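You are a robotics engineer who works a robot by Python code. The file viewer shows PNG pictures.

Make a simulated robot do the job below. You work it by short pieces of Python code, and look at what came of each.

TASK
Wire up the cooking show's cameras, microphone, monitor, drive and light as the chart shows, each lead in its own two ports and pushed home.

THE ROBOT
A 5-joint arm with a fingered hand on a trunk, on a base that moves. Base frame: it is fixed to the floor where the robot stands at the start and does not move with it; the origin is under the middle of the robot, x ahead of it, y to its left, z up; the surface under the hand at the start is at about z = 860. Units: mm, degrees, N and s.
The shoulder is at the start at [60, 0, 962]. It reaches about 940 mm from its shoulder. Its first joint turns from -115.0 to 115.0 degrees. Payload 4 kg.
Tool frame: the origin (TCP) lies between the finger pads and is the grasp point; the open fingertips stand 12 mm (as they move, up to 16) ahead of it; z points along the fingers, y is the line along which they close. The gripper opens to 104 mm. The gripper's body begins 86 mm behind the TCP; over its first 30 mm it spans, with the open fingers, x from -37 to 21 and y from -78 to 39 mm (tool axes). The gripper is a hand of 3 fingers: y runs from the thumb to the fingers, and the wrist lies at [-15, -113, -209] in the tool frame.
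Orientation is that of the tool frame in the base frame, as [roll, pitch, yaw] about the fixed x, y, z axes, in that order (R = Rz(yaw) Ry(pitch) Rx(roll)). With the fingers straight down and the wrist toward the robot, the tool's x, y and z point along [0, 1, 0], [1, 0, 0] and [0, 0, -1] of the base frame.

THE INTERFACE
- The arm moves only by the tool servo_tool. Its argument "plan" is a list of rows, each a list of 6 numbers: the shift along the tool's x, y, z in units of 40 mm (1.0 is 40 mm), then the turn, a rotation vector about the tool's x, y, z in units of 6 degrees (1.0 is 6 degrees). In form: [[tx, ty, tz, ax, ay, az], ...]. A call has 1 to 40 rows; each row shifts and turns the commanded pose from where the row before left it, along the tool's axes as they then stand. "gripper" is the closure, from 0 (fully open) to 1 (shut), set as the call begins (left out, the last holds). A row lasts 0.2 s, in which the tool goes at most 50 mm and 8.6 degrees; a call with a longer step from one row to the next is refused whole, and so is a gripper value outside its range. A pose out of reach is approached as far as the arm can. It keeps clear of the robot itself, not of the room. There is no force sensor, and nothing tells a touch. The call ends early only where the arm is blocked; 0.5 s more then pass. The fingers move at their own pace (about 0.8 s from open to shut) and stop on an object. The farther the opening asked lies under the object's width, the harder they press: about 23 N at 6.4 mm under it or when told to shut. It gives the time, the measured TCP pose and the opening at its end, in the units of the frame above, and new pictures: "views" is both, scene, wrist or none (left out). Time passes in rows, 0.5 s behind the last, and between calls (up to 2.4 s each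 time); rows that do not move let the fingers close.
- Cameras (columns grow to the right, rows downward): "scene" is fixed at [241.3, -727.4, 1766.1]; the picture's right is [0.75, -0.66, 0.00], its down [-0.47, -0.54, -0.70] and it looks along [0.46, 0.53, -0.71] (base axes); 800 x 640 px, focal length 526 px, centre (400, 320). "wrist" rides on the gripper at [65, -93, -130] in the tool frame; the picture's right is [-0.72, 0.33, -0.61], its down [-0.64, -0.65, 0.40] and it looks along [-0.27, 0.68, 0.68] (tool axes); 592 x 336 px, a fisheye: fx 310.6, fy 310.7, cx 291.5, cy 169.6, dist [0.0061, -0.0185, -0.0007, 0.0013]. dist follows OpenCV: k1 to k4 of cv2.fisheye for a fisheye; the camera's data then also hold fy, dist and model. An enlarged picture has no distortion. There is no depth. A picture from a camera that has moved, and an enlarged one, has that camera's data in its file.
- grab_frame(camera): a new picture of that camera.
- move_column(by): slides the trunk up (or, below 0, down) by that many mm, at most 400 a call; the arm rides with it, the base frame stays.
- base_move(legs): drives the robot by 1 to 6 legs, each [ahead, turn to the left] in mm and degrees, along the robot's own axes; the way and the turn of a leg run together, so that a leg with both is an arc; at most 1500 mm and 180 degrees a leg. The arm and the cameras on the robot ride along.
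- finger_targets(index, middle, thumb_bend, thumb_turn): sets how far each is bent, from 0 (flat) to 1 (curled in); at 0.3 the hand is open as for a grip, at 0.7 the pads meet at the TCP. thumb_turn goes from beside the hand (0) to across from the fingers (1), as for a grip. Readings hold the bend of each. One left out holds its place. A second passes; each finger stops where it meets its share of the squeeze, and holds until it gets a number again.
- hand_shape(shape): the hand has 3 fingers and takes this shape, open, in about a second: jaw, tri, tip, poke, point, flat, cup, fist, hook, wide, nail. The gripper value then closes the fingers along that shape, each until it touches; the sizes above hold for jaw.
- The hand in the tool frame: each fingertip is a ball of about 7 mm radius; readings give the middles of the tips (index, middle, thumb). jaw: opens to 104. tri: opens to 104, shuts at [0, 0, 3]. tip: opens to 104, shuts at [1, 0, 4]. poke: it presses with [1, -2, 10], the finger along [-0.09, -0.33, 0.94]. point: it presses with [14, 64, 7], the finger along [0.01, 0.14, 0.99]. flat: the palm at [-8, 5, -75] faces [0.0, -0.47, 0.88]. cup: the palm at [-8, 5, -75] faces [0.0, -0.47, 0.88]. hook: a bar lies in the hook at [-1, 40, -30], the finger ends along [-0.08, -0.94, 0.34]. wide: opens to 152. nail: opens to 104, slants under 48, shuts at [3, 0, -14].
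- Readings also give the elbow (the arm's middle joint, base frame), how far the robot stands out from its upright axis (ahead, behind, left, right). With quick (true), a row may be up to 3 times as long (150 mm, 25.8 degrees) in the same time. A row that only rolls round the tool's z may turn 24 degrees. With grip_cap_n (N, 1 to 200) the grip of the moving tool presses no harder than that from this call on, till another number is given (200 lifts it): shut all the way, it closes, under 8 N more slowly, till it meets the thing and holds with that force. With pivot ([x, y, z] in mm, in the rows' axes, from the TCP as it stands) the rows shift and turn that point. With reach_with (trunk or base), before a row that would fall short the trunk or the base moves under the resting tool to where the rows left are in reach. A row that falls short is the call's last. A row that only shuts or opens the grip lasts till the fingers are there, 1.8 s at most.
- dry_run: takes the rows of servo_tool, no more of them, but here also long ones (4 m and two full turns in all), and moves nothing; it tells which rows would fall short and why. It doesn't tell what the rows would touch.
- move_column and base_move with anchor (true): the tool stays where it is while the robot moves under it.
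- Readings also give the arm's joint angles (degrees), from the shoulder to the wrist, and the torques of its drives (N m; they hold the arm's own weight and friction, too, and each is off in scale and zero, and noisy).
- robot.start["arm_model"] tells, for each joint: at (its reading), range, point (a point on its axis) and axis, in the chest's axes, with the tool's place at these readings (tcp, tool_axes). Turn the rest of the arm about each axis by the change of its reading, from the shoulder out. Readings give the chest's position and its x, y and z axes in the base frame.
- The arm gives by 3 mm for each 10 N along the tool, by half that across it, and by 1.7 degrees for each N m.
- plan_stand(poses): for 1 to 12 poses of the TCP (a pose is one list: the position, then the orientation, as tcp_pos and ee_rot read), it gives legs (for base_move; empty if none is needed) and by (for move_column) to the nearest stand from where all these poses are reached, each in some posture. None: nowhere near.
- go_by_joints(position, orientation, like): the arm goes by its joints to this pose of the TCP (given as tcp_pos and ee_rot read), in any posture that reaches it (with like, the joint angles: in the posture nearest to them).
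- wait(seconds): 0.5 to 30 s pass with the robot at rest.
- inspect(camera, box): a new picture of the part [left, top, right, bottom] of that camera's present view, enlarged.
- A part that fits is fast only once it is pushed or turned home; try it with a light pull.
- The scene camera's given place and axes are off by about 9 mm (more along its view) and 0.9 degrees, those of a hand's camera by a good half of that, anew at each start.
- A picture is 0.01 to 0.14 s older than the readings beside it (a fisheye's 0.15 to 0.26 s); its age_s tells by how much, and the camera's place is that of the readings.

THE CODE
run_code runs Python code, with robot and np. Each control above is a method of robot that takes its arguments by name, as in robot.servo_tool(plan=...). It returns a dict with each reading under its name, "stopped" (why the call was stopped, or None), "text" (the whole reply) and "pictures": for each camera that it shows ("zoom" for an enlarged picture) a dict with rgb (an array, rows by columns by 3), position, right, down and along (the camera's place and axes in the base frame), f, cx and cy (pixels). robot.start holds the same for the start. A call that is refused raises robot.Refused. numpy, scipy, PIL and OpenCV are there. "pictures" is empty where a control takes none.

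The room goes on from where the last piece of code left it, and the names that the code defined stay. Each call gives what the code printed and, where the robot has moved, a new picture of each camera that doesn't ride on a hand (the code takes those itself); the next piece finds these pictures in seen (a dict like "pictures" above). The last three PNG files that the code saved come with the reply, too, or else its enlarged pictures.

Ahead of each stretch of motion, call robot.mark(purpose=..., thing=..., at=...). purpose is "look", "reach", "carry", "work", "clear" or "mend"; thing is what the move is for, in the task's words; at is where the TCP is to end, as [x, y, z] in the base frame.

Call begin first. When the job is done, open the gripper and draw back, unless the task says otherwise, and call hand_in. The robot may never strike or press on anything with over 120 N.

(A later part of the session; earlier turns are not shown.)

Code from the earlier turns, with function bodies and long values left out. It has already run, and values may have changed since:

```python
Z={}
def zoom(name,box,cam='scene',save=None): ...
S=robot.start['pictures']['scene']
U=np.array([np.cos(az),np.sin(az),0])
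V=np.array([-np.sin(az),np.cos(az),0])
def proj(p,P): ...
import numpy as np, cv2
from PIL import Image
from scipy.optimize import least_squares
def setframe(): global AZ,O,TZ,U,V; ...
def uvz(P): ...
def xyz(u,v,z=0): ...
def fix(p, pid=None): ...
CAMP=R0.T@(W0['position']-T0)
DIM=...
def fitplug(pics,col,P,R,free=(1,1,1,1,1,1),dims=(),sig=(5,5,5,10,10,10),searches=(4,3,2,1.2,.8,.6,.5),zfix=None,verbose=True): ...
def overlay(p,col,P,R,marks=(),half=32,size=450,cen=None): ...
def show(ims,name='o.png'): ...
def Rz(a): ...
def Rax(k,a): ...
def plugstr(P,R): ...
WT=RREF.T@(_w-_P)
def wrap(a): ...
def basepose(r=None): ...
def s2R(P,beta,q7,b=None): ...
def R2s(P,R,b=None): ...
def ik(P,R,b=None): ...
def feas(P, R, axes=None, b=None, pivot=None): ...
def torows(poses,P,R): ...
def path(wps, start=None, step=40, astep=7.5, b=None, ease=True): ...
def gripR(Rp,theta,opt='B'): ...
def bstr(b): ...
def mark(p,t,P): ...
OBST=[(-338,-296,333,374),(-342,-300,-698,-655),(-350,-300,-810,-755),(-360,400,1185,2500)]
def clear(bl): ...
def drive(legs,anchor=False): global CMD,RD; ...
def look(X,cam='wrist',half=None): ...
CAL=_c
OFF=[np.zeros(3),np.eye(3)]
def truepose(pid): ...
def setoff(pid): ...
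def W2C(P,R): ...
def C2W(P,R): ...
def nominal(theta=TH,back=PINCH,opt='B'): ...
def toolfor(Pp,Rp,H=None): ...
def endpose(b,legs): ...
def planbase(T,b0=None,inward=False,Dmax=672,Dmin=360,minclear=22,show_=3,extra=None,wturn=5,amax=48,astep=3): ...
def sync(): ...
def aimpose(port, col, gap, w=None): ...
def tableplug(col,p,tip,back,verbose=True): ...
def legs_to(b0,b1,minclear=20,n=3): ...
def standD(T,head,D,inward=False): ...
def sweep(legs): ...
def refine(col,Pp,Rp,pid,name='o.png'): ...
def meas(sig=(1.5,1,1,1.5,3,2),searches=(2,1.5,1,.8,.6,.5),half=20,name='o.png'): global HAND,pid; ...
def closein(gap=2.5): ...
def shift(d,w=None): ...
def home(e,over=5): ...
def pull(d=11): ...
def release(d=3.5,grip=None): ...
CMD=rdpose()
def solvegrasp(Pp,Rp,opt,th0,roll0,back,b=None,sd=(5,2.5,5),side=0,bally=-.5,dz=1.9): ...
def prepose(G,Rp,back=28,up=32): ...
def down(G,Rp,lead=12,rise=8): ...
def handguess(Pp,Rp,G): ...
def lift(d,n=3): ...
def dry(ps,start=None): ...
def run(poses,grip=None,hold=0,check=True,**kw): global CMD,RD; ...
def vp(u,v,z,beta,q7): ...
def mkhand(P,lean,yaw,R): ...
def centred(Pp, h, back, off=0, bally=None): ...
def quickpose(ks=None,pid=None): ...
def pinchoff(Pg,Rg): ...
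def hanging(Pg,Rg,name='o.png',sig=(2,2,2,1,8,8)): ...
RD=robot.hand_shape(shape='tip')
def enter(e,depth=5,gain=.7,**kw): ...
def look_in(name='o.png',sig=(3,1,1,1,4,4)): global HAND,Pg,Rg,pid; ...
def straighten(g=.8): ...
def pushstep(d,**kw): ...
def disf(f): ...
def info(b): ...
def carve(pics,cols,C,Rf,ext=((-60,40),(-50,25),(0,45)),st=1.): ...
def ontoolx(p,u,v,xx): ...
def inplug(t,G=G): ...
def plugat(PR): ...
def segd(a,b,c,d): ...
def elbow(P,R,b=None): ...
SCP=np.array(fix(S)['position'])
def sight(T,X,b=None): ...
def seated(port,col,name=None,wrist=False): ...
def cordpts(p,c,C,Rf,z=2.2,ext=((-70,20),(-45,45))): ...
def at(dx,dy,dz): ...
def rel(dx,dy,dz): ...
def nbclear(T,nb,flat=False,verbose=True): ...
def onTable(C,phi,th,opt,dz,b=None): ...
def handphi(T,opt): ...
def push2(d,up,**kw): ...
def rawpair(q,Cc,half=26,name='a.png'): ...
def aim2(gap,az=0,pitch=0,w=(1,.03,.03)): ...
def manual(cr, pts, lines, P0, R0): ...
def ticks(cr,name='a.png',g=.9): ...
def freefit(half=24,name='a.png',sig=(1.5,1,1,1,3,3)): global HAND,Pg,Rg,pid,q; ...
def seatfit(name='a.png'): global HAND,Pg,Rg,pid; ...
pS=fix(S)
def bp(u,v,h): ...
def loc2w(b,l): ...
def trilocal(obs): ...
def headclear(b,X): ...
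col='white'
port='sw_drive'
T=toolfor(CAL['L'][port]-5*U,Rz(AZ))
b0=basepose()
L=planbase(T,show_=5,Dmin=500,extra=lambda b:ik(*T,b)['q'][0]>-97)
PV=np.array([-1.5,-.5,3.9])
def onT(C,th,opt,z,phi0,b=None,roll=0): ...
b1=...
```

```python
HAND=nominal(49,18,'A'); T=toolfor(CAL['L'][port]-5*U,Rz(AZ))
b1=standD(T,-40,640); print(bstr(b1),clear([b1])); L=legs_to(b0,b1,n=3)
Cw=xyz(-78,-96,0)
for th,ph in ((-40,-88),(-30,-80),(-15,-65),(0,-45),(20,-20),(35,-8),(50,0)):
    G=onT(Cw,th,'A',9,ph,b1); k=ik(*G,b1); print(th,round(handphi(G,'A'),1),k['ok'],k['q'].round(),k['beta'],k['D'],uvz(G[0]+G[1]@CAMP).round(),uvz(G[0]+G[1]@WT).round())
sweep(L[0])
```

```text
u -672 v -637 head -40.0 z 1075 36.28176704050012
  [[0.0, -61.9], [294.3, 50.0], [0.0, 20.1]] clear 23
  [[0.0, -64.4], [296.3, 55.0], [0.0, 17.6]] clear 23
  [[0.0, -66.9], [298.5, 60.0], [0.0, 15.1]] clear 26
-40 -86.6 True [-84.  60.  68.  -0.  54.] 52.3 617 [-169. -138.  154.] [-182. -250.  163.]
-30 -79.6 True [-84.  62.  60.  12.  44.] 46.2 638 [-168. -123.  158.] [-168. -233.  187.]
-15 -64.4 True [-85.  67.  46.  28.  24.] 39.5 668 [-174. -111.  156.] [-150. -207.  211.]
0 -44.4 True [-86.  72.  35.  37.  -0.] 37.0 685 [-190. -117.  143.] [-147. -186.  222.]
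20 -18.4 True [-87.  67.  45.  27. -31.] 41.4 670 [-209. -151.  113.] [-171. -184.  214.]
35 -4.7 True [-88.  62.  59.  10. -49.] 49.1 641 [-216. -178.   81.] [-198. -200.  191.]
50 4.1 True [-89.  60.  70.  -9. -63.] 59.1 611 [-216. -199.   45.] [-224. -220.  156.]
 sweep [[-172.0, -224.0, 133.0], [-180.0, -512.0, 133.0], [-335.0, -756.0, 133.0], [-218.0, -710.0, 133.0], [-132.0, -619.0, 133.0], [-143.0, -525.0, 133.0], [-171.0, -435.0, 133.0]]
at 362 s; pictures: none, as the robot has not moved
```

```python
b1=standD(T,-38,646); print(bstr(b1),clear([b1])); L=legs_to(b0,b1,n=3,minclear=15); sweep(L[0])
mark('reach','white lead, first plug',xyz(-78,-96,8)); drive(L[0])
zoom('k',[320,255,440,351]); Image.fromarray(Z['k']['rgb']).resize((1200,960),Image.LANCZOS).save('k.png')
```

```text
u -678 v -643 head -38.0 z 1075 42.107162886447554
  [[0.0, -43.1], [290.8, 10.0], [0.0, 43.3]] clear 15
  [[0.0, -45.6], [291.3, 15.0], [0.0, 40.8]] clear 16
  [[0.0, -48.1], [292.0, 20.0], [0.0, 38.3]] clear 17
 sweep [[-172.0, -224.0, 133.0], [-161.0, -426.0, 133.0], [-225.0, -618.0, 133.0], [-201.0, -721.0, 133.0], [-167.0, -822.0, 133.0], [-137.0, -621.0, 133.0], [-184.0, -424.0, 133.0]]
t 368.2 planned u -678 v -643 head -38.0 z 1075 | got u -680 v -652 head -37.2 z 1076 | clear 15 tcp [-191.42 -423.21  131.71]
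at 368 s; pictures: scene, k.png
```

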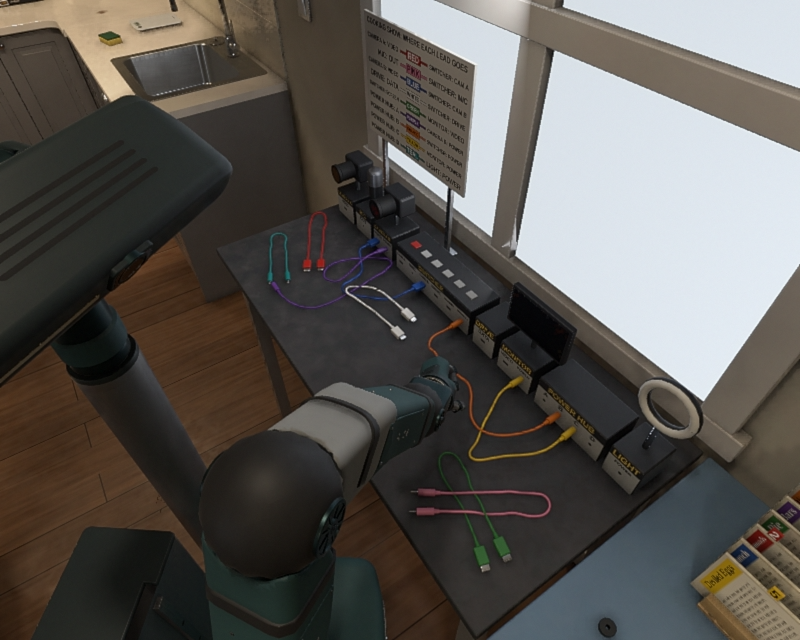

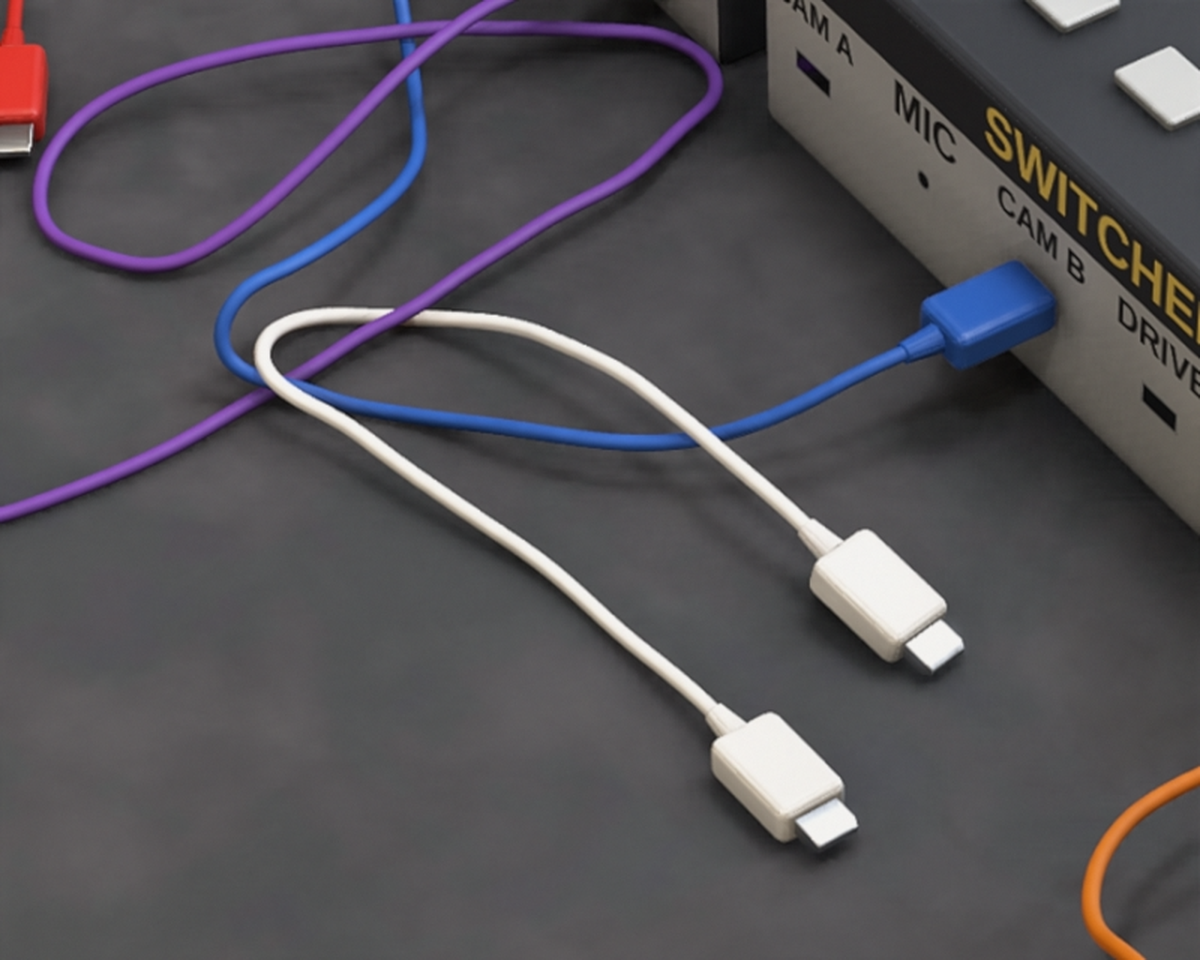

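```python
p=Z['k']; Pp,Rp=tableplug(col,p,(947/1.5,657/1.5),(838/1.5,555/1.5)); Pw2,Rw2=tableplug(col,p,(838/1.5,836/1.5),(742/1.5,732/1.5))
pz=look(Pp-15*Rp[:,0],'scene',half=30)
fitplug([fix(pz)],col,Pw2,Rw2,zfix=(TZ+5.4,.3),dims=('W','L','H'),searches=(2,1.5,1,.8,.6,.5),free=(1,1,1,0,0,1))
show([overlay(fix(pz),col,Pp,Rp,size=500,half=26),overlay(fix(pz),col,Pw2,Rw2,size=500,half=26)],'a.png')
```

```text
fit white n [83] inl [77] med [0.05] d [ 1.54 -0.66  0.09  0.81  7.56  4.23] sd [0.3  0.19 0.3  2.4  1.65 1.07]
  white uvz [ -75.69 -120.07    4.13] az -82.4 pitch -7.5 roll 1.1
 fit white n [82] inl [81] med [0.06] d [ 1.46 -1.14  0.07 -0.47 -1.73  0.74] sd [0.26 0.16 0.3  1.87 1.07 0.6 ]
  white uvz [-129.52 -156.02    6.52] az -88.6 pitch 1.7 roll -0.5
 fit white n [72] inl [72] med [0.02] d [-0.32  0.3  -0.66  0.    0.    0.02 18.88 30.26 12.16] sd [0.33 0.16 0.29 0.28 0.15 0.24 0.27]
at 368 s; pictures: a.png
```

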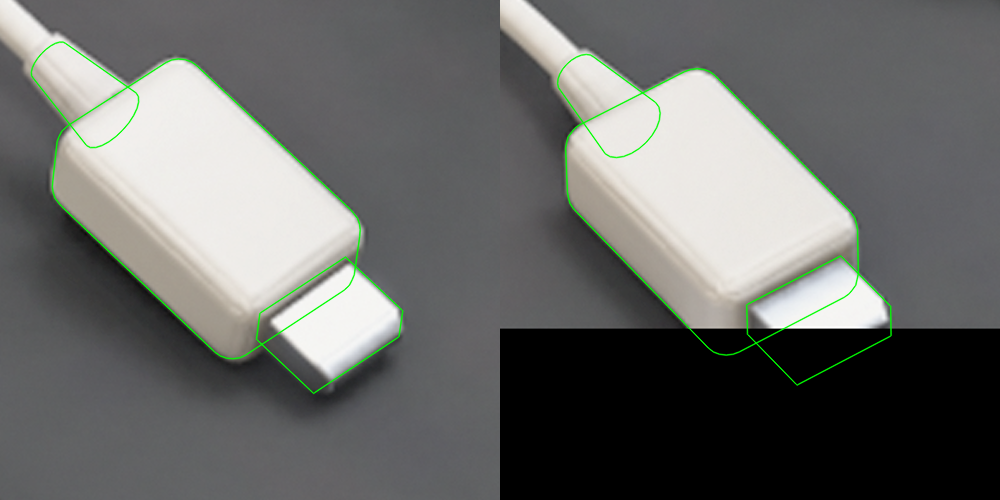

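```python
def leanfor(C,phi,opt,lo,hi,z=9,b=None):
    from scipy.optimize import brentq
    return brentq(lambda th:wrap(handphi(onT(C,th,opt,z,phi,b),opt)-phi),lo,hi)
phi=lambda R:wrap(np.degrees(np.arctan2(R[1,0],R[0,0]))-AZ)
Cw=Pp-18*Rp[:,0]; th0=leanfor(Cw,phi(Rp),'A',-50,-10); print(th0)
G=onT(Cw,th0,'A',9,phi(Rp)); Pre=feas(G[0]+[0,0,36]-14*Rz(AZ+42)[:,0],G[1])
ps=path([Pre],step=34); run(ps,grip=.715,hold=2)
pid=quickpose(); Pp,Rp=refine(col,Pp,Rp,pid,name='a.png'); setoff(pid); print(RD['joint torques'],np.round(RD['fingertips'],1))
```

```text
-33.65280295902467
t 371.4 tcp uvz [ -85.77 -113.4    50.91] err [ 2.06 -0.81  1.83] [-0.12 -0.03 -0.18] late [ 1.31 -0.22 -0.22] w 26.9 
 pose 125 4 ports, dp [ 0.21 -0.5   1.46  0.02 -0.04  0.11] max res 0.4
 fit white n [51, 0] inl [51, 0] med [0.02, None] d [ 1.92 -0.32 -0.03 -0.05  1.27  0.55] sd [0.07 0.42 0.72 1.97 1.33 0.76]
  white uvz [ -75.62 -121.93    3.51] az -81.9 pitch -8.8 roll 1.1
off [ 2.34 -1.28  3.3 ] [-0.1  -0.06 -0.07]
[-0.7, -17.89, 1.25, -5.39, 0.06, -0.58, -0.16] [[  0.5  21.9   3.9]
 [ -9.6  -3.  -46.7]
 [ -0.9 -22.9   2.5]]
at 371 s; pictures: scene, a.png
```

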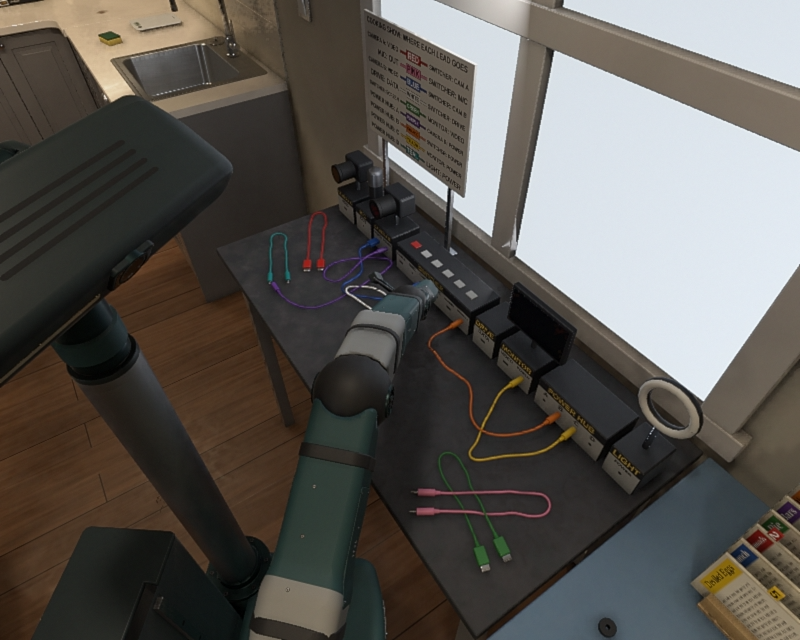

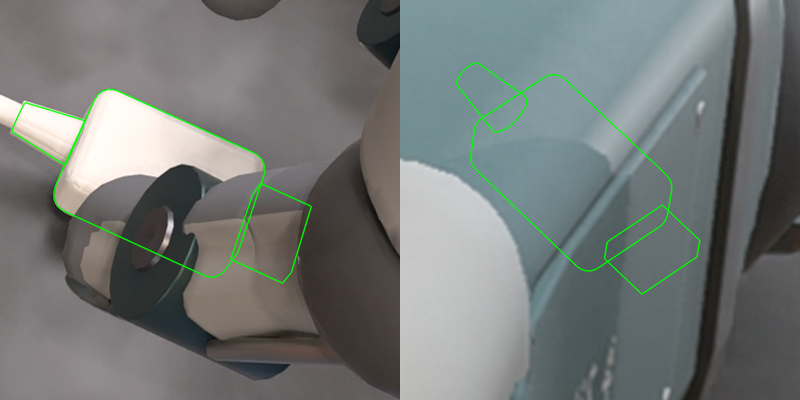

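```python
q=[fix(look(Pp-15*Rp[:,0],half=60),pid),fix(pz)]
Pp,Rp=fitplug(q,col,Pp+[0,0,1],Rp,sig=(3,3,2,2,3,4),searches=(2,1.2,.8,.6,.5)); print(plugstr(Pp,Rp))
Cw=Pp-18.5*Rp[:,0]; print(uvz(Cw)); th0=leanfor(Cw,phi(Rp),'A',-50,-10); OFF[1]=np.eye(3)
G=onT(Cw,th0,'A',8.6,phi(Rp))
run(path([feas(G[0]+[0,0,14]-3*U,G[1]),G],step=12),hold=2); print(RD['joint torques'],np.round(RD['fingertips'],1))
run([],grip=1,hold=3,grip_cap_n=5)
pid=quickpose(); print(RD['joint torques'],np.round(RD['fingertips'],1))
q=[fix(look(Pp-15*Rp[:,0],half=60),pid)]
Pp,Rp=fitplug(q,col,Pp,Rp,sig=(2,2,.7,2,3,4),searches=(2,1.2,.8,.6,.5)); print(plugstr(Pp,Rp)); pinchoff(Pp,Rp)
show([overlay(q[0],col,Pp,Rp,size=560,half=30)],'a.png')
```

```text
fit white n [50, 82] inl [46, 82] med [0.18, 0.06] d [ 0.25 -1.83  2.56 -3.87  2.46  1.37] sd [0.08 0.13 0.22 1.21 0.87 0.55]
uvz [ -77.06 -122.65    6.33] az -80.5 pitch -11.3 roll -2.5
[ -80.05 -104.75    9.94]
t 373.2 tcp uvz [ -80.15 -102.77   12.23] err [1.63 1.35 2.81] [ 0.12 -0.2  -0.1 ] late [-0.5   2.01 -0.11] w 30.2 
[0.82, -16.82, 1.24, -4.24, 0.08, -0.35, -0.19] [[  0.5  21.9   3.9]
 [ -9.6  -3.  -46.7]
 [  1.  -22.7   3. ]]
t 374.3 tcp uvz [ -79.65 -103.25   12.54] err [2.14 0.86 3.12] [ 0.12 -0.21 -0.14] late [-0.47  1.96 -0.1 ] w 13.6 
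 pose 126 4 ports, dp [ 1.54 -1.64  1.6  -0.03 -0.02  0.02] max res 0.3
[-0.82, -16.89, 1.24, -4.35, 0.08, -0.34, -0.14] [[  1.3  11.8   3.7]
 [ -8.9  -2.6 -48.9]
 [  0.6 -18.2   3.3]]
 fit white n [54] inl [52] med [0.03] d [-0.1   0.4  -0.97 -1.54  0.66  1.64] sd [0.08 0.36 0.48 1.6  1.29 1.  ]
uvz [ -76.35 -122.19    5.19] az -78.9 pitch -12.0 roll -3.6
 tips (back, y, above axis) [[21.1, 13.2, 2.0], [21.1, -16.8, 2.2]]
at 374 s; pictures: scene, a.png
```

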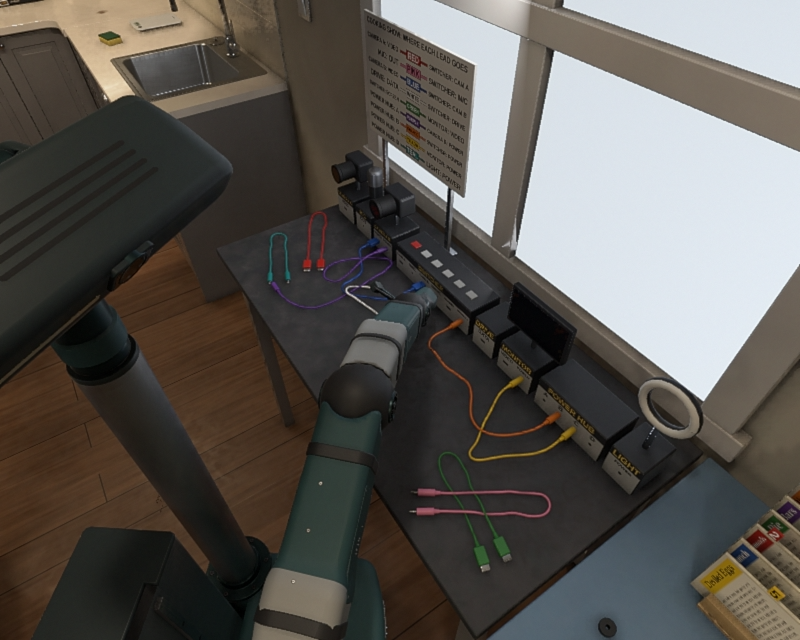

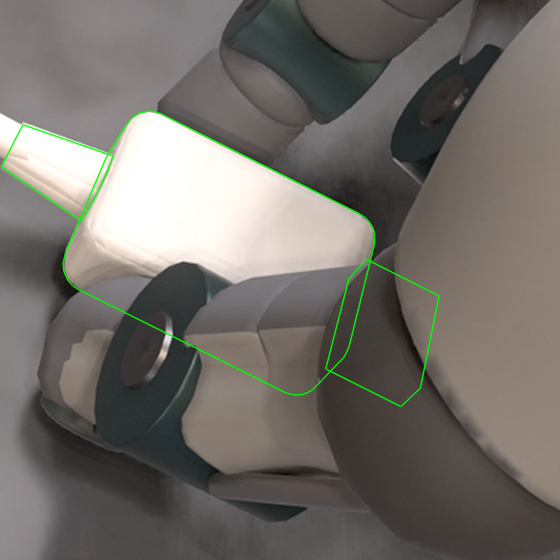

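```python
mark('carry','white lead, first plug to switcher drive',CAL['L'][port]-35*U)
OFF[0]=xyz(2.5,0,2.2)-xyz(0,0,0)
def pivotpath(C0,C1,C2,th0,th1,ph0,z0=9.0,z1=8.6,opt='A',n=17):
    out=[]; ph=ph0
    for t in np.linspace(0,1,n+1)[1:]:
        C=(1-t)**2*C0+2*t*(1-t)*(2*C1-.5*(C0+C2))+t*t*C2; T=onT(C,th0+(th1-th0)*t,opt,z0+(z1-z0)*t,ph); ph=handphi(T,opt); out.append(T)
    return out
ps=pivotpath(xyz(-80,-103,0),xyz(-93,-110,0),xyz(-84,-106,0),th0,53,phi(Rp),n=18)
print(max(ik(*T)['D'] for T in ps),handphi(ps[-1],'A'),uvz(ps[-1][0]+ps[-1][1]@CAMP),np.abs(np.linalg.norm(np.array(torows(ps,*CMD))[:,3:],axis=1)*6).max())
run(ps,grip=1,grip_cap_n=3.5,hold=2)
pid=quickpose(); print(RD['joint torques'],np.round(RD['fingertips'],1))
Pt,Rt=truepose(pid); g=nominal(48,21,'A'); Pq,Rq=Pt+Rt@g[0],Rt@g[1]
q=[fix(p,pid) for p in [look(Pq-15*Rq[:,0],half=60),look(Pq,'scene',half=30)]]
Pp,Rp=fitplug(q,col,Pq,Rq,sig=(3,2,2,5,10,6),searches=(4,3,2,1.2,.8,.6,.5)); print(plugstr(Pp,Rp)); pinchoff(Pp,Rp)
show([overlay(a,col,Pp,Rp,size=560,half=30) for a in q],'a.png')
```

```text
678 5.579752333458231 [-223.19 -213.19   35.01] 8.078901686824285
t 378.4 tcp uvz [ -89.35 -108.07    7.63] err [ 1.2  -2.17  0.08] [-0.   -0.24 -0.01] late [-1.28 -0.11 -2.41] w 11.1 
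 pose 127 2 ports, dp [ 0.54 -0.29  1.58 -0.1  -0.02 -0.08] max res 0.2
[0.06, -16.31, 1.35, -3.78, 0.07, -0.15, -0.1] [[  1.3   9.7   4.2]
 [ -9.3  -2.8 -54.5]
 [  0.2 -14.2   3. ]]
 fit white n [24, 62] inl [24, 52] med [0.03, 0.09] d [-0.22 -2.    2.88 -3.13 -2.31 -5.84] sd [0.12 0.14 0.21 1.47 0.57 0.68]
uvz [ -65.08 -110.31   10.26] az -0.3 pitch 7.7 roll -2.6
 tips (back, y, above axis) [[22.5, 14.0, -1.7], [20.2, -9.9, -0.1]]
at 379 s; pictures: scene, a.png
```

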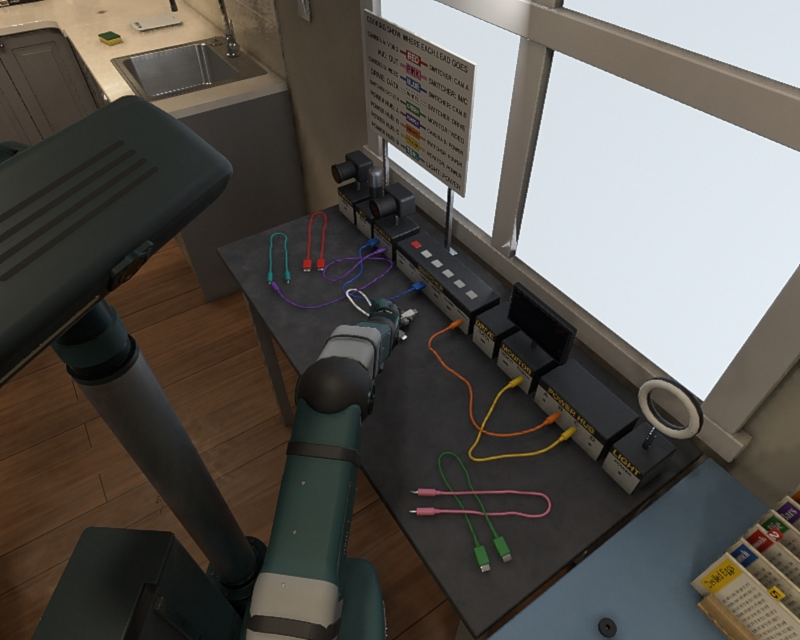

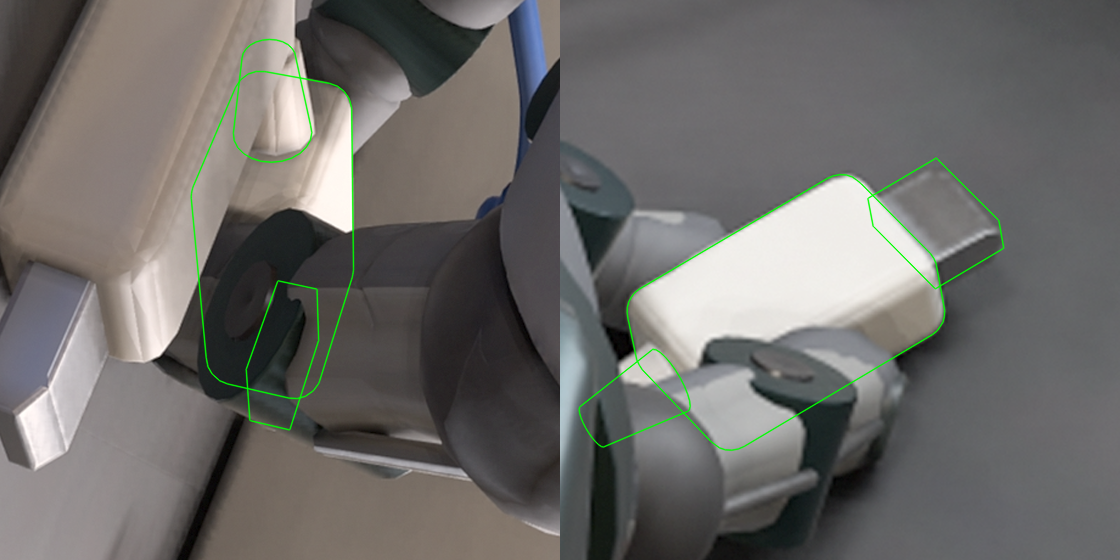

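```python
HAND=(Rt.T@(Pp-Pt),Rt.T@Rp)
run([],grip=1,grip_cap_n=200,hold=2)
bb,q7,_,_=R2s(*CMD); P1=CMD[0]+[0,0,26]+14*U; T0=feas(CMD[0]+[0,0,6],CMD[1])
run([T0]+path([(P1,s2R(P1,bb-3,q7-3))],start=T0,step=12),hold=2)
e=freefit(sig=(2,1.5,1.5,3,4,4))
h=HAND[1][:,0]; print('lean %.1f yaw %.1f'%(np.degrees(np.arctan2(h[2],h[0])),np.degrees(np.arcsin(h[1]))))
setoff(pid); T=aimpose(port,col,3); print(ik(*T),R2s(*W2C(*toolfor(CAL['L'][port]-12*U,Rz(AZ)))))
```

```text
t 379.9 tcp uvz [ -89.34 -108.15    7.77] err [ 1.21 -2.26  0.22] [-0.01 -0.27 -0.  ] late [-1.28 -0.09 -2.26] w 8.0 
t 381.5 tcp uvz [ -76.13 -106.7    34.15] err [ 0.41 -0.8   0.6 ] [ 0.09  0.08 -0.18] late [-0.97  0.34 -1.09] w 9.4 
 pose 128 3 ports, dp [ 0.47 -0.35  0.29 -0.01 -0.   -0.02] max res 0.2
 fit white n [34, 45] inl [33, 37] med [0.04, 0.18] d [-0.82 -0.71 -0.53  2.55  1.06 -0.85] sd [0.15 0.15 0.14 0.82 0.62 0.87]
fit uvz [ -52.6  -109.67   34.64] az -0.0 pitch 6.3 roll -3.7 TIP [-43.68   1.74   4.33] [-0.15, -18.23, 1.27, -4.83, 0.06, -0.67, -0.11]
 tips (back, y, above axis) [[22.5, 14.0, -1.4], [21.3, -7.9, -0.8]]
lean 133.4 yaw -6.7
off [ 0.93 -1.08  0.89] [ 0.09  0.06 -0.2 ]
 aim uvz [ -11.95 -110.66   30.93] az -4.8 pitch 2.4 roll -2.3 654
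{'ok': True, 'q': array([-83.28,  65.45,  53.34,   4.4 , -63.97]), 'D': 654, 'beta': np.float64(56.8), 'eps': np.float64(0.0)} (np.float64(56.79655263059945), np.float64(-65.129076757689), np.float64(7.858610883909716), np.float64(35.197096552544764))
at 382 s; pictures: scene, a.png
```

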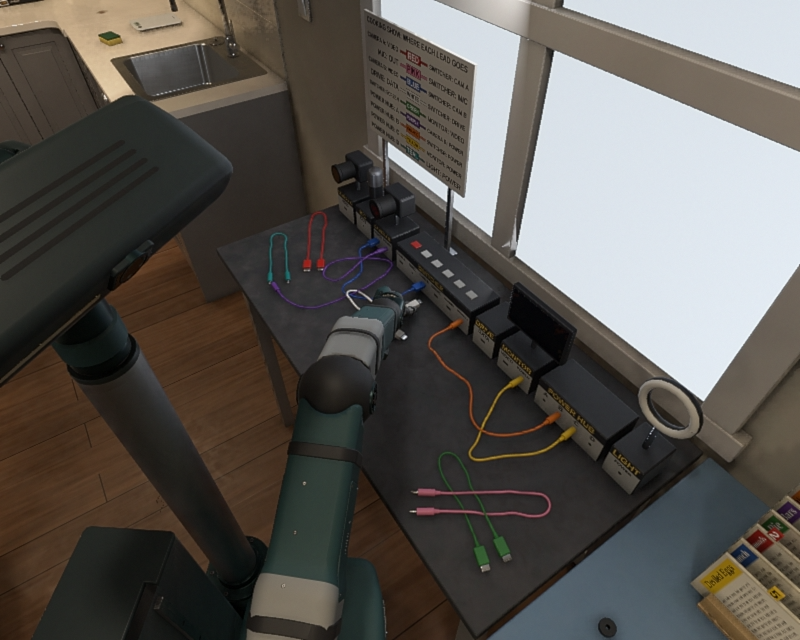

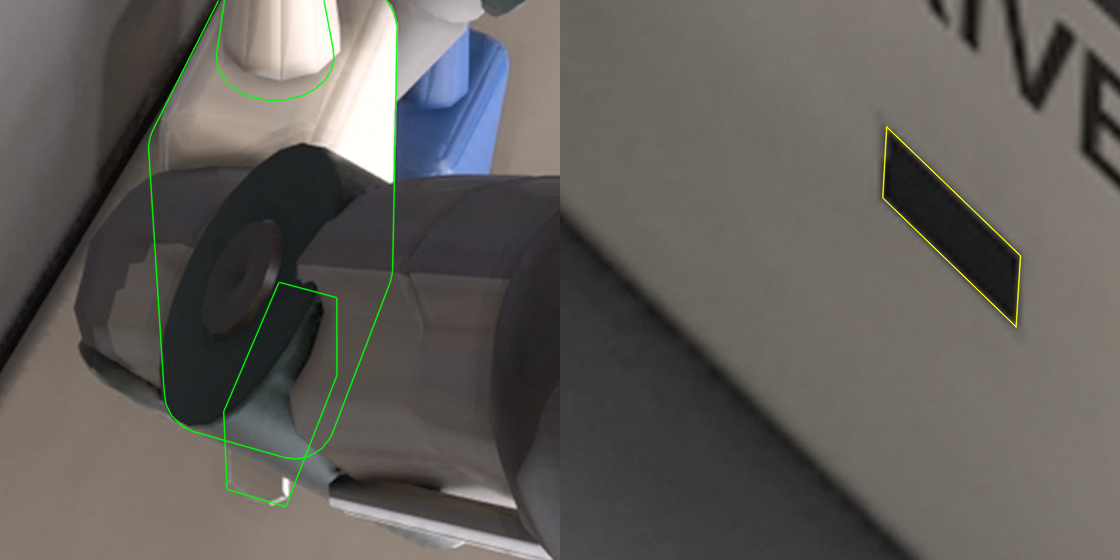

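```python
import inspect as _i
print(bstr(basepose()), RD['joint angles'])
print(plugat(C2W(*CMD)), HAND)
print(uvz(CMD[0]), R2s(*CMD))
T=aimpose(port,col,2.5)
Tex=toolfor(CAL['L'][port]-0*U,Rz(AZ))
print(uvz(Tex[0]), ik(*Tex))
try:
    print(planbase(Tex,show_=6))
except Exception as ex: print(ex)
p=robot.grab_frame(camera='scene')['pictures']['scene']
from PIL import Image
Image.fromarray(p['rgb']).save('s.png')
w=robot.grab_frame(camera='wrist')['pictures']['wrist']
Image.fromarray(w['rgb']).resize((1184,672)).save('w.png')
```

```text
u -680 v -652 head -37.2 z 1076 [-85.4, 58.7, 0.0, 67.2, 0.0, -4.3, -68.5]
uvz [ -52.6  -109.67   34.64] az -0.0 pitch 6.3 roll -3.7 (array([-13.64,  -5.19,  18.  ]), array([[-0.68, -0.07, -0.73],
       [-0.12,  0.99,  0.01],
       [ 0.72,  0.09, -0.69]]))
[ -76.55 -105.89   33.55] (np.float64(58.27292801706588), np.float64(-68.61073719386468), np.float64(-0.0029614888355746485), np.float64(39.730648679454795))
 aim uvz [ -11.45 -110.66   30.93] az -4.9 pitch 2.4 roll -2.3 654
[ -22.88 -108.89   33.81] {'ok': True, 'q': array([-80.15,  66.54,  50.72,   5.98, -65.38]), 'D': 659, 'beta': np.float64(56.8), 'eps': np.float64(8.43)}
[]
at 382 s; pictures: s.png, w.png
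```

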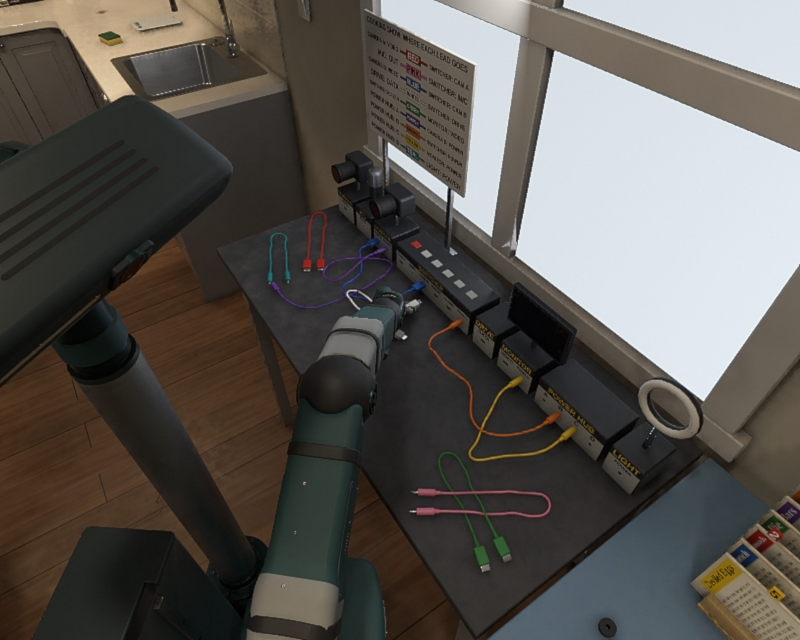

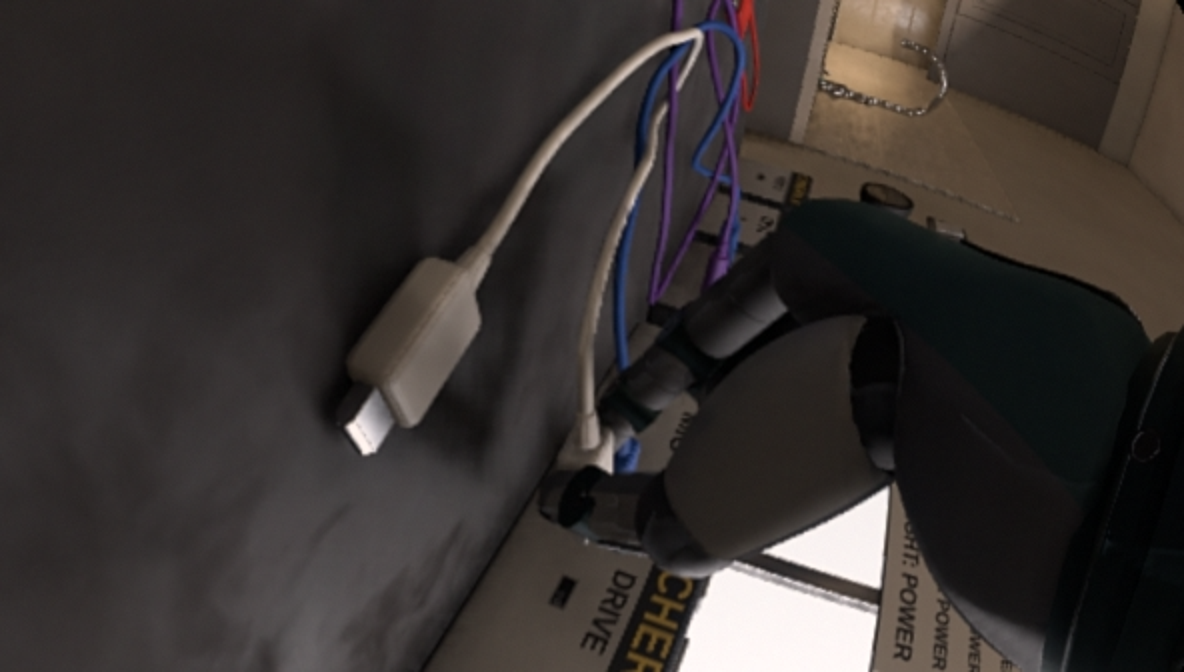

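```python
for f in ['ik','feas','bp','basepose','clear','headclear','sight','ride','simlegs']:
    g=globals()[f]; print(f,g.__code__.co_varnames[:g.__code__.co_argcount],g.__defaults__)
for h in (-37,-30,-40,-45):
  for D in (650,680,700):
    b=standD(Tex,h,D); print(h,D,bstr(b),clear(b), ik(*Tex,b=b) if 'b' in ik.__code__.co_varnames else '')
print(OBST)
```

```text
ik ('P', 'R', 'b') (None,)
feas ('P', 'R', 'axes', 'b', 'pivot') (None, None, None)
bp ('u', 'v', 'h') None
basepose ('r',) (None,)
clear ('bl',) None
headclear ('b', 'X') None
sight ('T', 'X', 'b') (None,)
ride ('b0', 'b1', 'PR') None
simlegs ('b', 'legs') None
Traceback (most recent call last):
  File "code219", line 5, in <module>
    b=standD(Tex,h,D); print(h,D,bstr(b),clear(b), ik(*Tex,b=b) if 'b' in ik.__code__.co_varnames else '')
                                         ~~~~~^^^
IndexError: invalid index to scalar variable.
at 382 s; pictures: none, as the robot has not moved
```

```python
b0=basepose(); print(b0)
for h in (-37,-30,-40,-45):
  for D in (650,680,700):
    b=standD(Tex,h,D); 
    try: c=clear([b])
    except Exception as ex: c=ex
    print(h,D,bstr(b),c, ik(*Tex,b=b))
print(OBST)
for v in (-652,-680,-700,-720,-750):
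  for u in (-680,-660,-640,-620):
    b=bp(u,v,-37.2); k=ik(*Tex,b=b); print(u,v,clear([b]),k['ok'],k['D'],k['eps'],k['q'].round())
```

```text
[ 162.2  -543.6   -45.77 1075.9 ]
-37 650 u -589 v -722 head -37.0 z 1076 0.0 {'ok': True, 'q': array([-89.96,  64.36,  55.03,   3.43, -59.89]), 'D': 650, 'beta': np.float64(57.2), 'eps': np.float64(-0.0)}
-37 680 u -607 v -746 head -37.0 z 1076 0.0 {'ok': True, 'q': array([-89.96,  72.79,  38.35,  11.69, -59.89]), 'D': 680, 'beta': np.float64(57.2), 'eps': np.float64(-0.0)}
-37 700 u -619 v -762 head -37.0 z 1076 0.0 {'ok': False, 'q': array([-89.96,  85.73,  12.91,  24.2 , -59.89]), 'D': 700, 'beta': np.float64(57.2), 'eps': np.float64(-0.0)}
-30 650 u -593 v -728 head -30.0 z 1076 0.0 {'ok': True, 'q': array([-82.96,  64.36,  55.03,   3.43, -59.89]), 'D': 650, 'beta': np.float64(57.2), 'eps': np.float64(-0.0)}
-30 680 u -611 v -752 head -30.0 z 1076 0.0 {'ok': True, 'q': array([-82.96,  72.79,  38.35,  11.69, -59.89]), 'D': 680, 'beta': np.float64(57.2), 'eps': np.float64(-0.0)}
-30 700 u -624 v -768 head -30.0 z 1076 0.0 {'ok': False, 'q': array([-82.96,  85.73,  12.91,  24.2 , -59.89]), 'D': 700, 'beta': np.float64(57.2), 'eps': np.float64(-0.0)}
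-40 650 u -587 v -719 head -40.0 z 1076 0.0 {'ok': True, 'q': array([-92.96,  64.36,  55.03,   3.43, -59.89]), 'D': 650, 'beta': np.float64(57.2), 'eps': np.float64(-0.0)}
-40 680 u -605 v -743 head -40.0 z 1076 0.0 {'ok': True, 'q': array([-92.96,  72.79,  38.35,  11.69, -59.89]), 'D': 680, 'beta': np.float64(57.2), 'eps': np.float64(-0.0)}
-40 700 u -618 v -759 head -40.0 z 1076 0.0 {'ok': False, 'q': array([-92.96,  85.73,  12.91,  24.2 , -59.89]), 'D': 700, 'beta': np.float64(57.2), 'eps': np.float64(-0.0)}
-45 650 u -584 v -716 head -45.0 z 1076 0.0 {'ok': True, 'q': array([-97.96,  64.36,  55.03,   3.43, -59.89]), 'D': 650, 'beta': np.float64(57.2), 'eps': np.float64(-0.0)}
-45 680 u -602 v -740 head -45.0 z 1076 0.0 {'ok': True, 'q': array([-97.96,  72.79,  38.35,  11.69, -59.89]), 'D': 680, 'beta': np.float64(57.2), 'eps': np.float64(-0.0)}
-45 700 u -614 v -756 head -45.0 z 1076 0.0 {'ok': False, 'q': array([-97.96,  85.73,  12.91,  24.2 , -59.89]), 'D': 700, 'beta': np.float64(57.2), 'eps': np.float64(-0.0)}
[(-338, -300, 344, 386), (-339, -300, -702, -661), (-350, -300, -810, -755), (-360, 400, 1185, 2500)]
-680 -652 43.492968253151844 True 659 8.4 [-80.  66.  51.   6. -65.]
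-660 -652 24.17109842549729 True 645 7.39 [-81.  63.  57.   3. -65.]
-640 -652 4.171098425497348 True 630 6.32 [-83.  60.  63.  -0. -64.]
-620 -652 0.0 True 617 5.21 [-84.  58.  68.  -3. -63.]
-680 -680 40.34019076120137 True 678 6.95 [-82.  72.  39.  11. -64.]
-660 -680 20.34019076120137 True 664 5.93 [-83.  68.  48.   7. -64.]
-640 -680 0.340190761201427 True 651 4.87 [-84.  64.  55.   4. -63.]
-620 -680 0.0 True 637 3.76 [-86.  62.  60.   1. -62.]
-680 -700 38.79748578856902 False 693 5.96 [-83.  79.  26.  18. -64.]
-660 -700 18.797485788569077 True 679 4.95 [-84.  72.  39.  11. -63.]
-640 -700 0.0 True 665 3.89 [-86.  68.  47.   7. -62.]
-620 -700 0.0 True 652 2.78 [-87.  65.  54.   4. -62.]
-680 -720 36.38848971522802 False 707 5.02 [-84.  86.  13.  24. -63.]
-660 -720 18.797485788569077 False 694 4.0 [-85.  79.  25.  18. -62.]
-640 -720 0.0 True 680 2.95 [-87.  73.  38.  12. -62.]
-620 -720 0.0 True 668 1.85 [-88.  69.  46.   8. -61.]
-680 -750 31.797701913871986 False 729 3.66 [-86.  86.  13.  24. -62.]
-660 -750 13.171098425497348 False 716 2.66 [-87.  86.  13.  24. -62.]
-640 -750 0.0 False 704 1.61 [-88.  86.  13.  24. -61.]
-620 -750 0.0 True 691 0.53 [-90.  78.  28.  17. -60.]
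at 382 s; pictures: none, as the robot has not moved
```

```python
import dis
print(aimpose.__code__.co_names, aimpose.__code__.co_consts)
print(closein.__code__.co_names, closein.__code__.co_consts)
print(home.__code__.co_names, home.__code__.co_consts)
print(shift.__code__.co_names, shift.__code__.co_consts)
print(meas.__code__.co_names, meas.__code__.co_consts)
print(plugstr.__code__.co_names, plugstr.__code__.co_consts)
for w in [(1,1,1),(1,1.5,1),(1,2,1),(.7,2,1),(1,2,.7),(1,3,1)]:
    print(w); aimpose(port,col,2.5,w)
print(DIM)
```

```text
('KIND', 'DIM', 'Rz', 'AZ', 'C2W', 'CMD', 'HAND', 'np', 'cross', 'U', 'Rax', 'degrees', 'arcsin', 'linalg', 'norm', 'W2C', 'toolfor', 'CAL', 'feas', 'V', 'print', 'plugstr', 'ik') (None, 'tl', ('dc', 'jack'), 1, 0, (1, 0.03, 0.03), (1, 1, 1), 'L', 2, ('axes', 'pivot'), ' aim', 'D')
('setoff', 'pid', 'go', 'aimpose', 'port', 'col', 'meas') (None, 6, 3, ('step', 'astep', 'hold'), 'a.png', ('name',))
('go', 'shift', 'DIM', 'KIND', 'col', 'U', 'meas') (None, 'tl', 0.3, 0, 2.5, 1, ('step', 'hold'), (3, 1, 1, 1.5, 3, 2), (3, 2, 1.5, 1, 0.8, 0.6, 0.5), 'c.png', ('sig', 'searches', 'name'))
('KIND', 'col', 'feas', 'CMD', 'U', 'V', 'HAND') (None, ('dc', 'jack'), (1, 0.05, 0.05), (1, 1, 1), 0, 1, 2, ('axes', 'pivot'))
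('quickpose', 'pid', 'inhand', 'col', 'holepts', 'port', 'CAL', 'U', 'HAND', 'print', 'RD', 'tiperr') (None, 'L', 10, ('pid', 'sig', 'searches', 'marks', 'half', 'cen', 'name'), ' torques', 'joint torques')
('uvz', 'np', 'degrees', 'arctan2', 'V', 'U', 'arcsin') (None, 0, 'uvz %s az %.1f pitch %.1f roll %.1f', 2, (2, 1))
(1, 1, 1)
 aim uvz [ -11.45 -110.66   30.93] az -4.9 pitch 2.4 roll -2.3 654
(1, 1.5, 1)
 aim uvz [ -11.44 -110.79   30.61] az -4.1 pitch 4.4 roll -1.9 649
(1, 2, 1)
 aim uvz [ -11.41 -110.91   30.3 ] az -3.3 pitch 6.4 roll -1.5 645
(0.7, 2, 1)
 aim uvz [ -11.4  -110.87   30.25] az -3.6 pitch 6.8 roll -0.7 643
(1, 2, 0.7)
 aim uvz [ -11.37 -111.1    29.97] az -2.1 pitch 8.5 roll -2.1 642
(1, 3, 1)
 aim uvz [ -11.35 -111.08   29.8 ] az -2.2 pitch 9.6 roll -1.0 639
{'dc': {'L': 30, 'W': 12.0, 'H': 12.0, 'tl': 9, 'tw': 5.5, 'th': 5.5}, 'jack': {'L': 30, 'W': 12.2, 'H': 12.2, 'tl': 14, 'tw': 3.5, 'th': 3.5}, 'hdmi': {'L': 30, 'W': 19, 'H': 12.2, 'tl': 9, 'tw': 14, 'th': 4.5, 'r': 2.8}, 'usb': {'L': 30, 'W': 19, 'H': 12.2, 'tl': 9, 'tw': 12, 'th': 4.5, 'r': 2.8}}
at 382 s; pictures: none, as the robot has not moved
```

```python
aimpose0=aimpose
WA=[None]
def aimpose(port,col,gap,w=None): return aimpose0(port,col,gap,w if w is not None else WA[0])
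WA[0]=(1,1.55,.8)
mark('carry','white lead, plug to switcher DRIVE',CAL['L'][port]-35*U)
e=closein(); print(e)
```

```text
off [ 0.93 -1.08  0.89] [ 0.09  0.06 -0.2 ]
 aim uvz [ -11.42 -110.93   30.39] az -3.1 pitch 5.8 roll -2.4 647
t 384.0 tcp uvz [ -32.74 -107.06   28.43] err [ 2.46 -1.09 -1.13] [-0.3  -0.11  0.06] late [-0.29  0.95 -1.7 ] w 9.5 
 pose 129 1 ports, dp [ 0.2  -0.09  0.24  0.03 -0.01 -0.03] max res 0.0
 fit white n [24, 59] inl [21, 37] med [0.03, 0.23] d [ 0.85  1.   -0.08 -0.54 -0.52  0.68] sd [0.2  0.2  0.19 1.27 0.68 0.96]
 plug uvz [  -8.76 -109.76   28.79] az -2.2 pitch 6.5 roll -3.3
 in hand [-14.35  -4.12  18.68] lean 133.9 yaw -6.0 roll 1.2
 torques [-0.43, -19.52, 1.36, -5.19, 0.06, -0.63, -0.1]
 TIP-PORT [ 0.16  1.32 -1.5 ]
[ 0.16  1.32 -1.5 ]
at 384 s; pictures: scene, a.png
```

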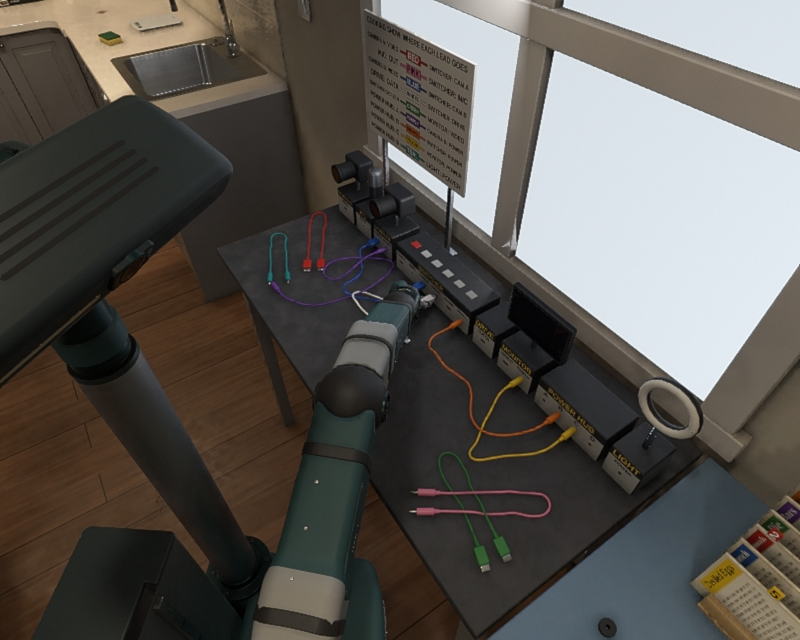

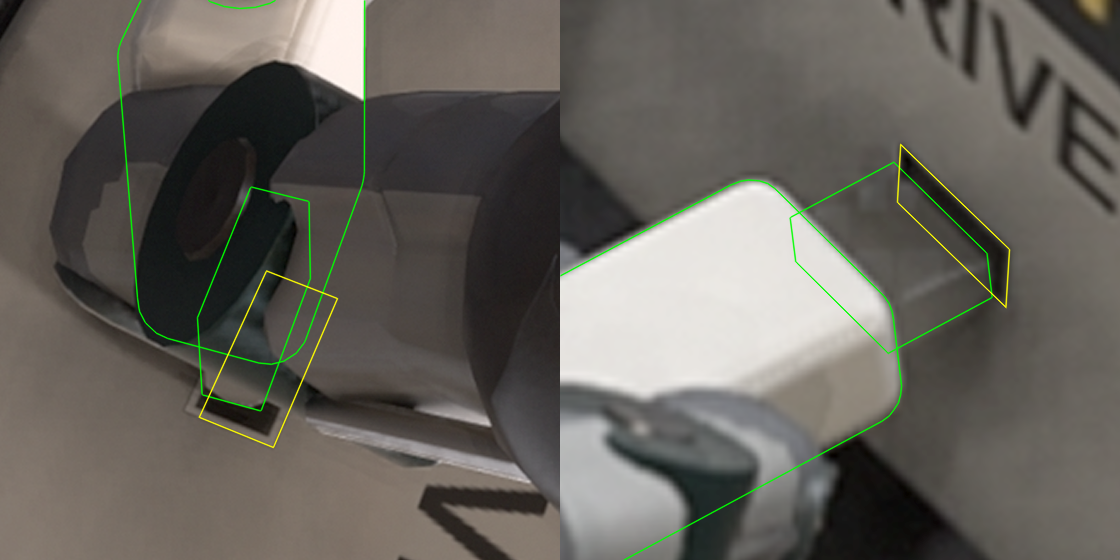

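```python
mark('work','white lead, push plug into switcher DRIVE',CAL['L'][port]-18*U)
setoff(pid); d=.15*(e[1]*V+[0,0,e[2]]); T1=aimpose(port,col,.6); T1=(T1[0]+d,T1[1])
run([T1],hold=2); e=meas(); print(e)
```

```text
off [ 2.67 -1.15 -0.9 ] [-0.29 -0.07  0.03]
 aim uvz [  -9.53 -110.92   30.42] az -3.1 pitch 5.7 roll -2.3 646
t 384.7 tcp uvz [ -33.61 -107.6    30.34] err [ 2.32 -1.01 -0.99] [-0.08  0.1  -0.21] late [ 0.67  0.99 -2.2 ] w 9.5 
 pose 130 2 ports, dp [ 0.4  -0.59  0.4  -0.05  0.    0.04] max res 0.2
 fit white n [24, 65] inl [24, 41] med [0.03, 0.22] d [-0.59 -0.37  0.23 -0.   -0.29  0.77] sd [0.21 0.2  0.18 1.24 0.66 0.97]
 plug uvz [ -10.04 -111.33   30.67] az -2.5 pitch 5.8 roll -2.2
 in hand [-14.15  -4.22  18.03] lean 134.2 yaw -5.2 roll 1.2
 torques [-0.29, -18.87, 1.32, -5.36, 0.07, -0.59, -0.11]
 TIP-PORT [-1.11 -0.3   0.26]
[-1.11 -0.3   0.26]
at 385 s; pictures: scene, o.png
```

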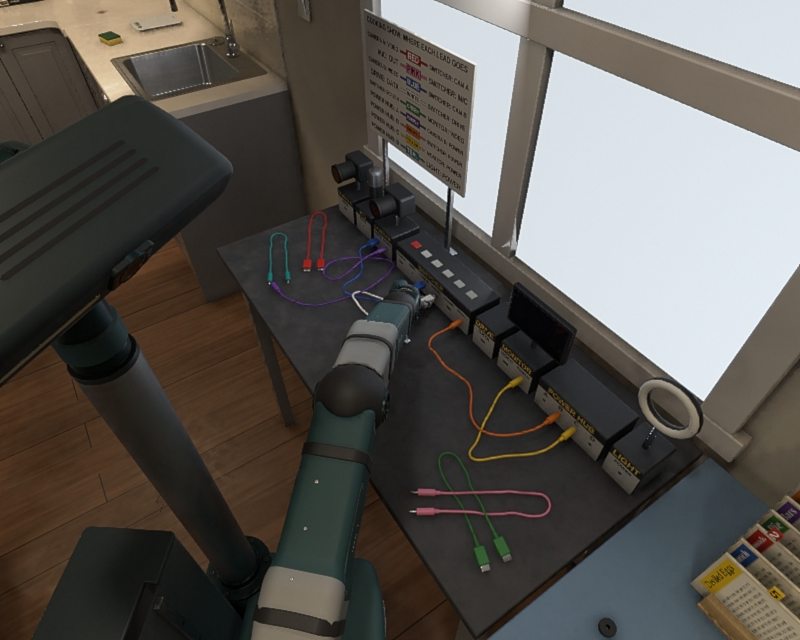

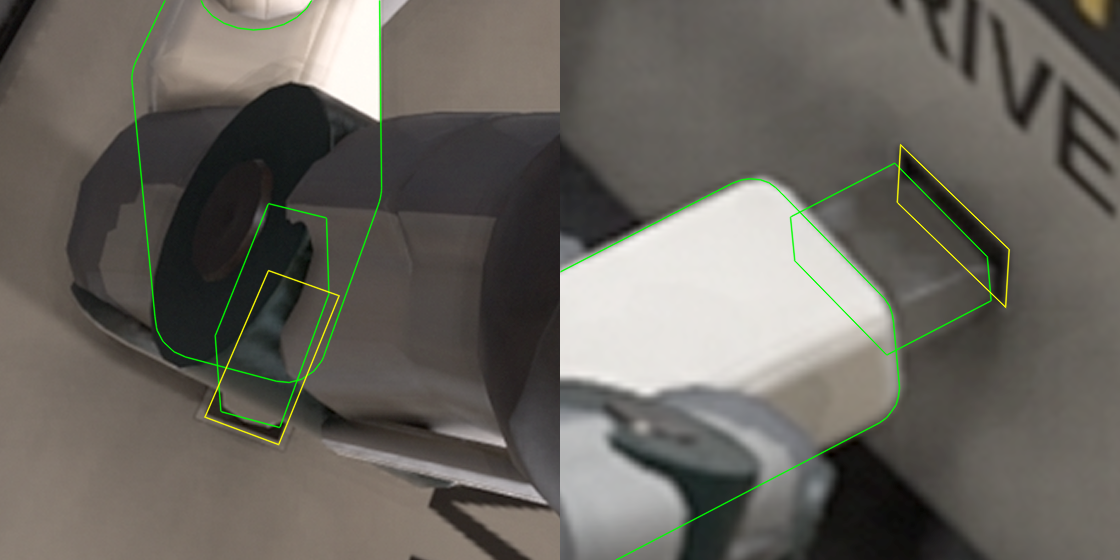

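```python
setoff(pid); d=.3*(e[1]*V+[0,0,e[2]]); T1=aimpose(port,col,-1.0); T2=aimpose(port,col,-5.5); T1=(T1[0]+d,T1[1]); T2=(T2[0]+d+[0,0,.9]-.3*V,T2[1])
run([T1]+path([T2],start=T1,step=2.3,ease=False),hold=1,check=False); e=meas(sig=(3,1,1,1.5,3,2),searches=(3,2,1.5,1,.8,.6,.5)); print(e)
```

```text
off [ 2.8  -1.54 -0.59] [-0.11  0.12 -0.18]
 aim uvz [  -7.93 -110.96   30.48] az -2.9 pitch 5.3 roll -2.2 649
 aim uvz [  -3.43 -110.95   30.46] az -3.0 pitch 5.5 roll -2.2 652
t 386.0 tcp uvz [ -29.74 -107.2    33.19] err [-0.44 -0.78  0.98] [ 0.08  0.31 -0.27] late [-0.88  0.47 -0.64] w 8.7 
 pose 131 2 ports, dp [ 0.22 -0.18  0.57 -0.02 -0.    0.01] max res 0.1
 fit white n [28, 60] inl [27, 39] med [0.07, 0.23] d [-1.5   0.22 -0.56 -0.69  2.52 -3.63] sd [0.21 0.18 0.16 1.08 0.66 0.8 ]
 plug uvz [  -7.91 -111.46   32.16] az -6.8 pitch 2.9 roll -2.5
 in hand [-12.17  -4.83  17.72] lean 131.8 yaw -8.9 roll 1.6
 torques [5.88, -20.25, 1.22, -6.22, 0.06, -1.08, -0.25]
 TIP-PORT [ 1.  -1.1  1.3]
[ 1.  -1.1  1.3]
at 386 s; pictures: scene, o.png
```

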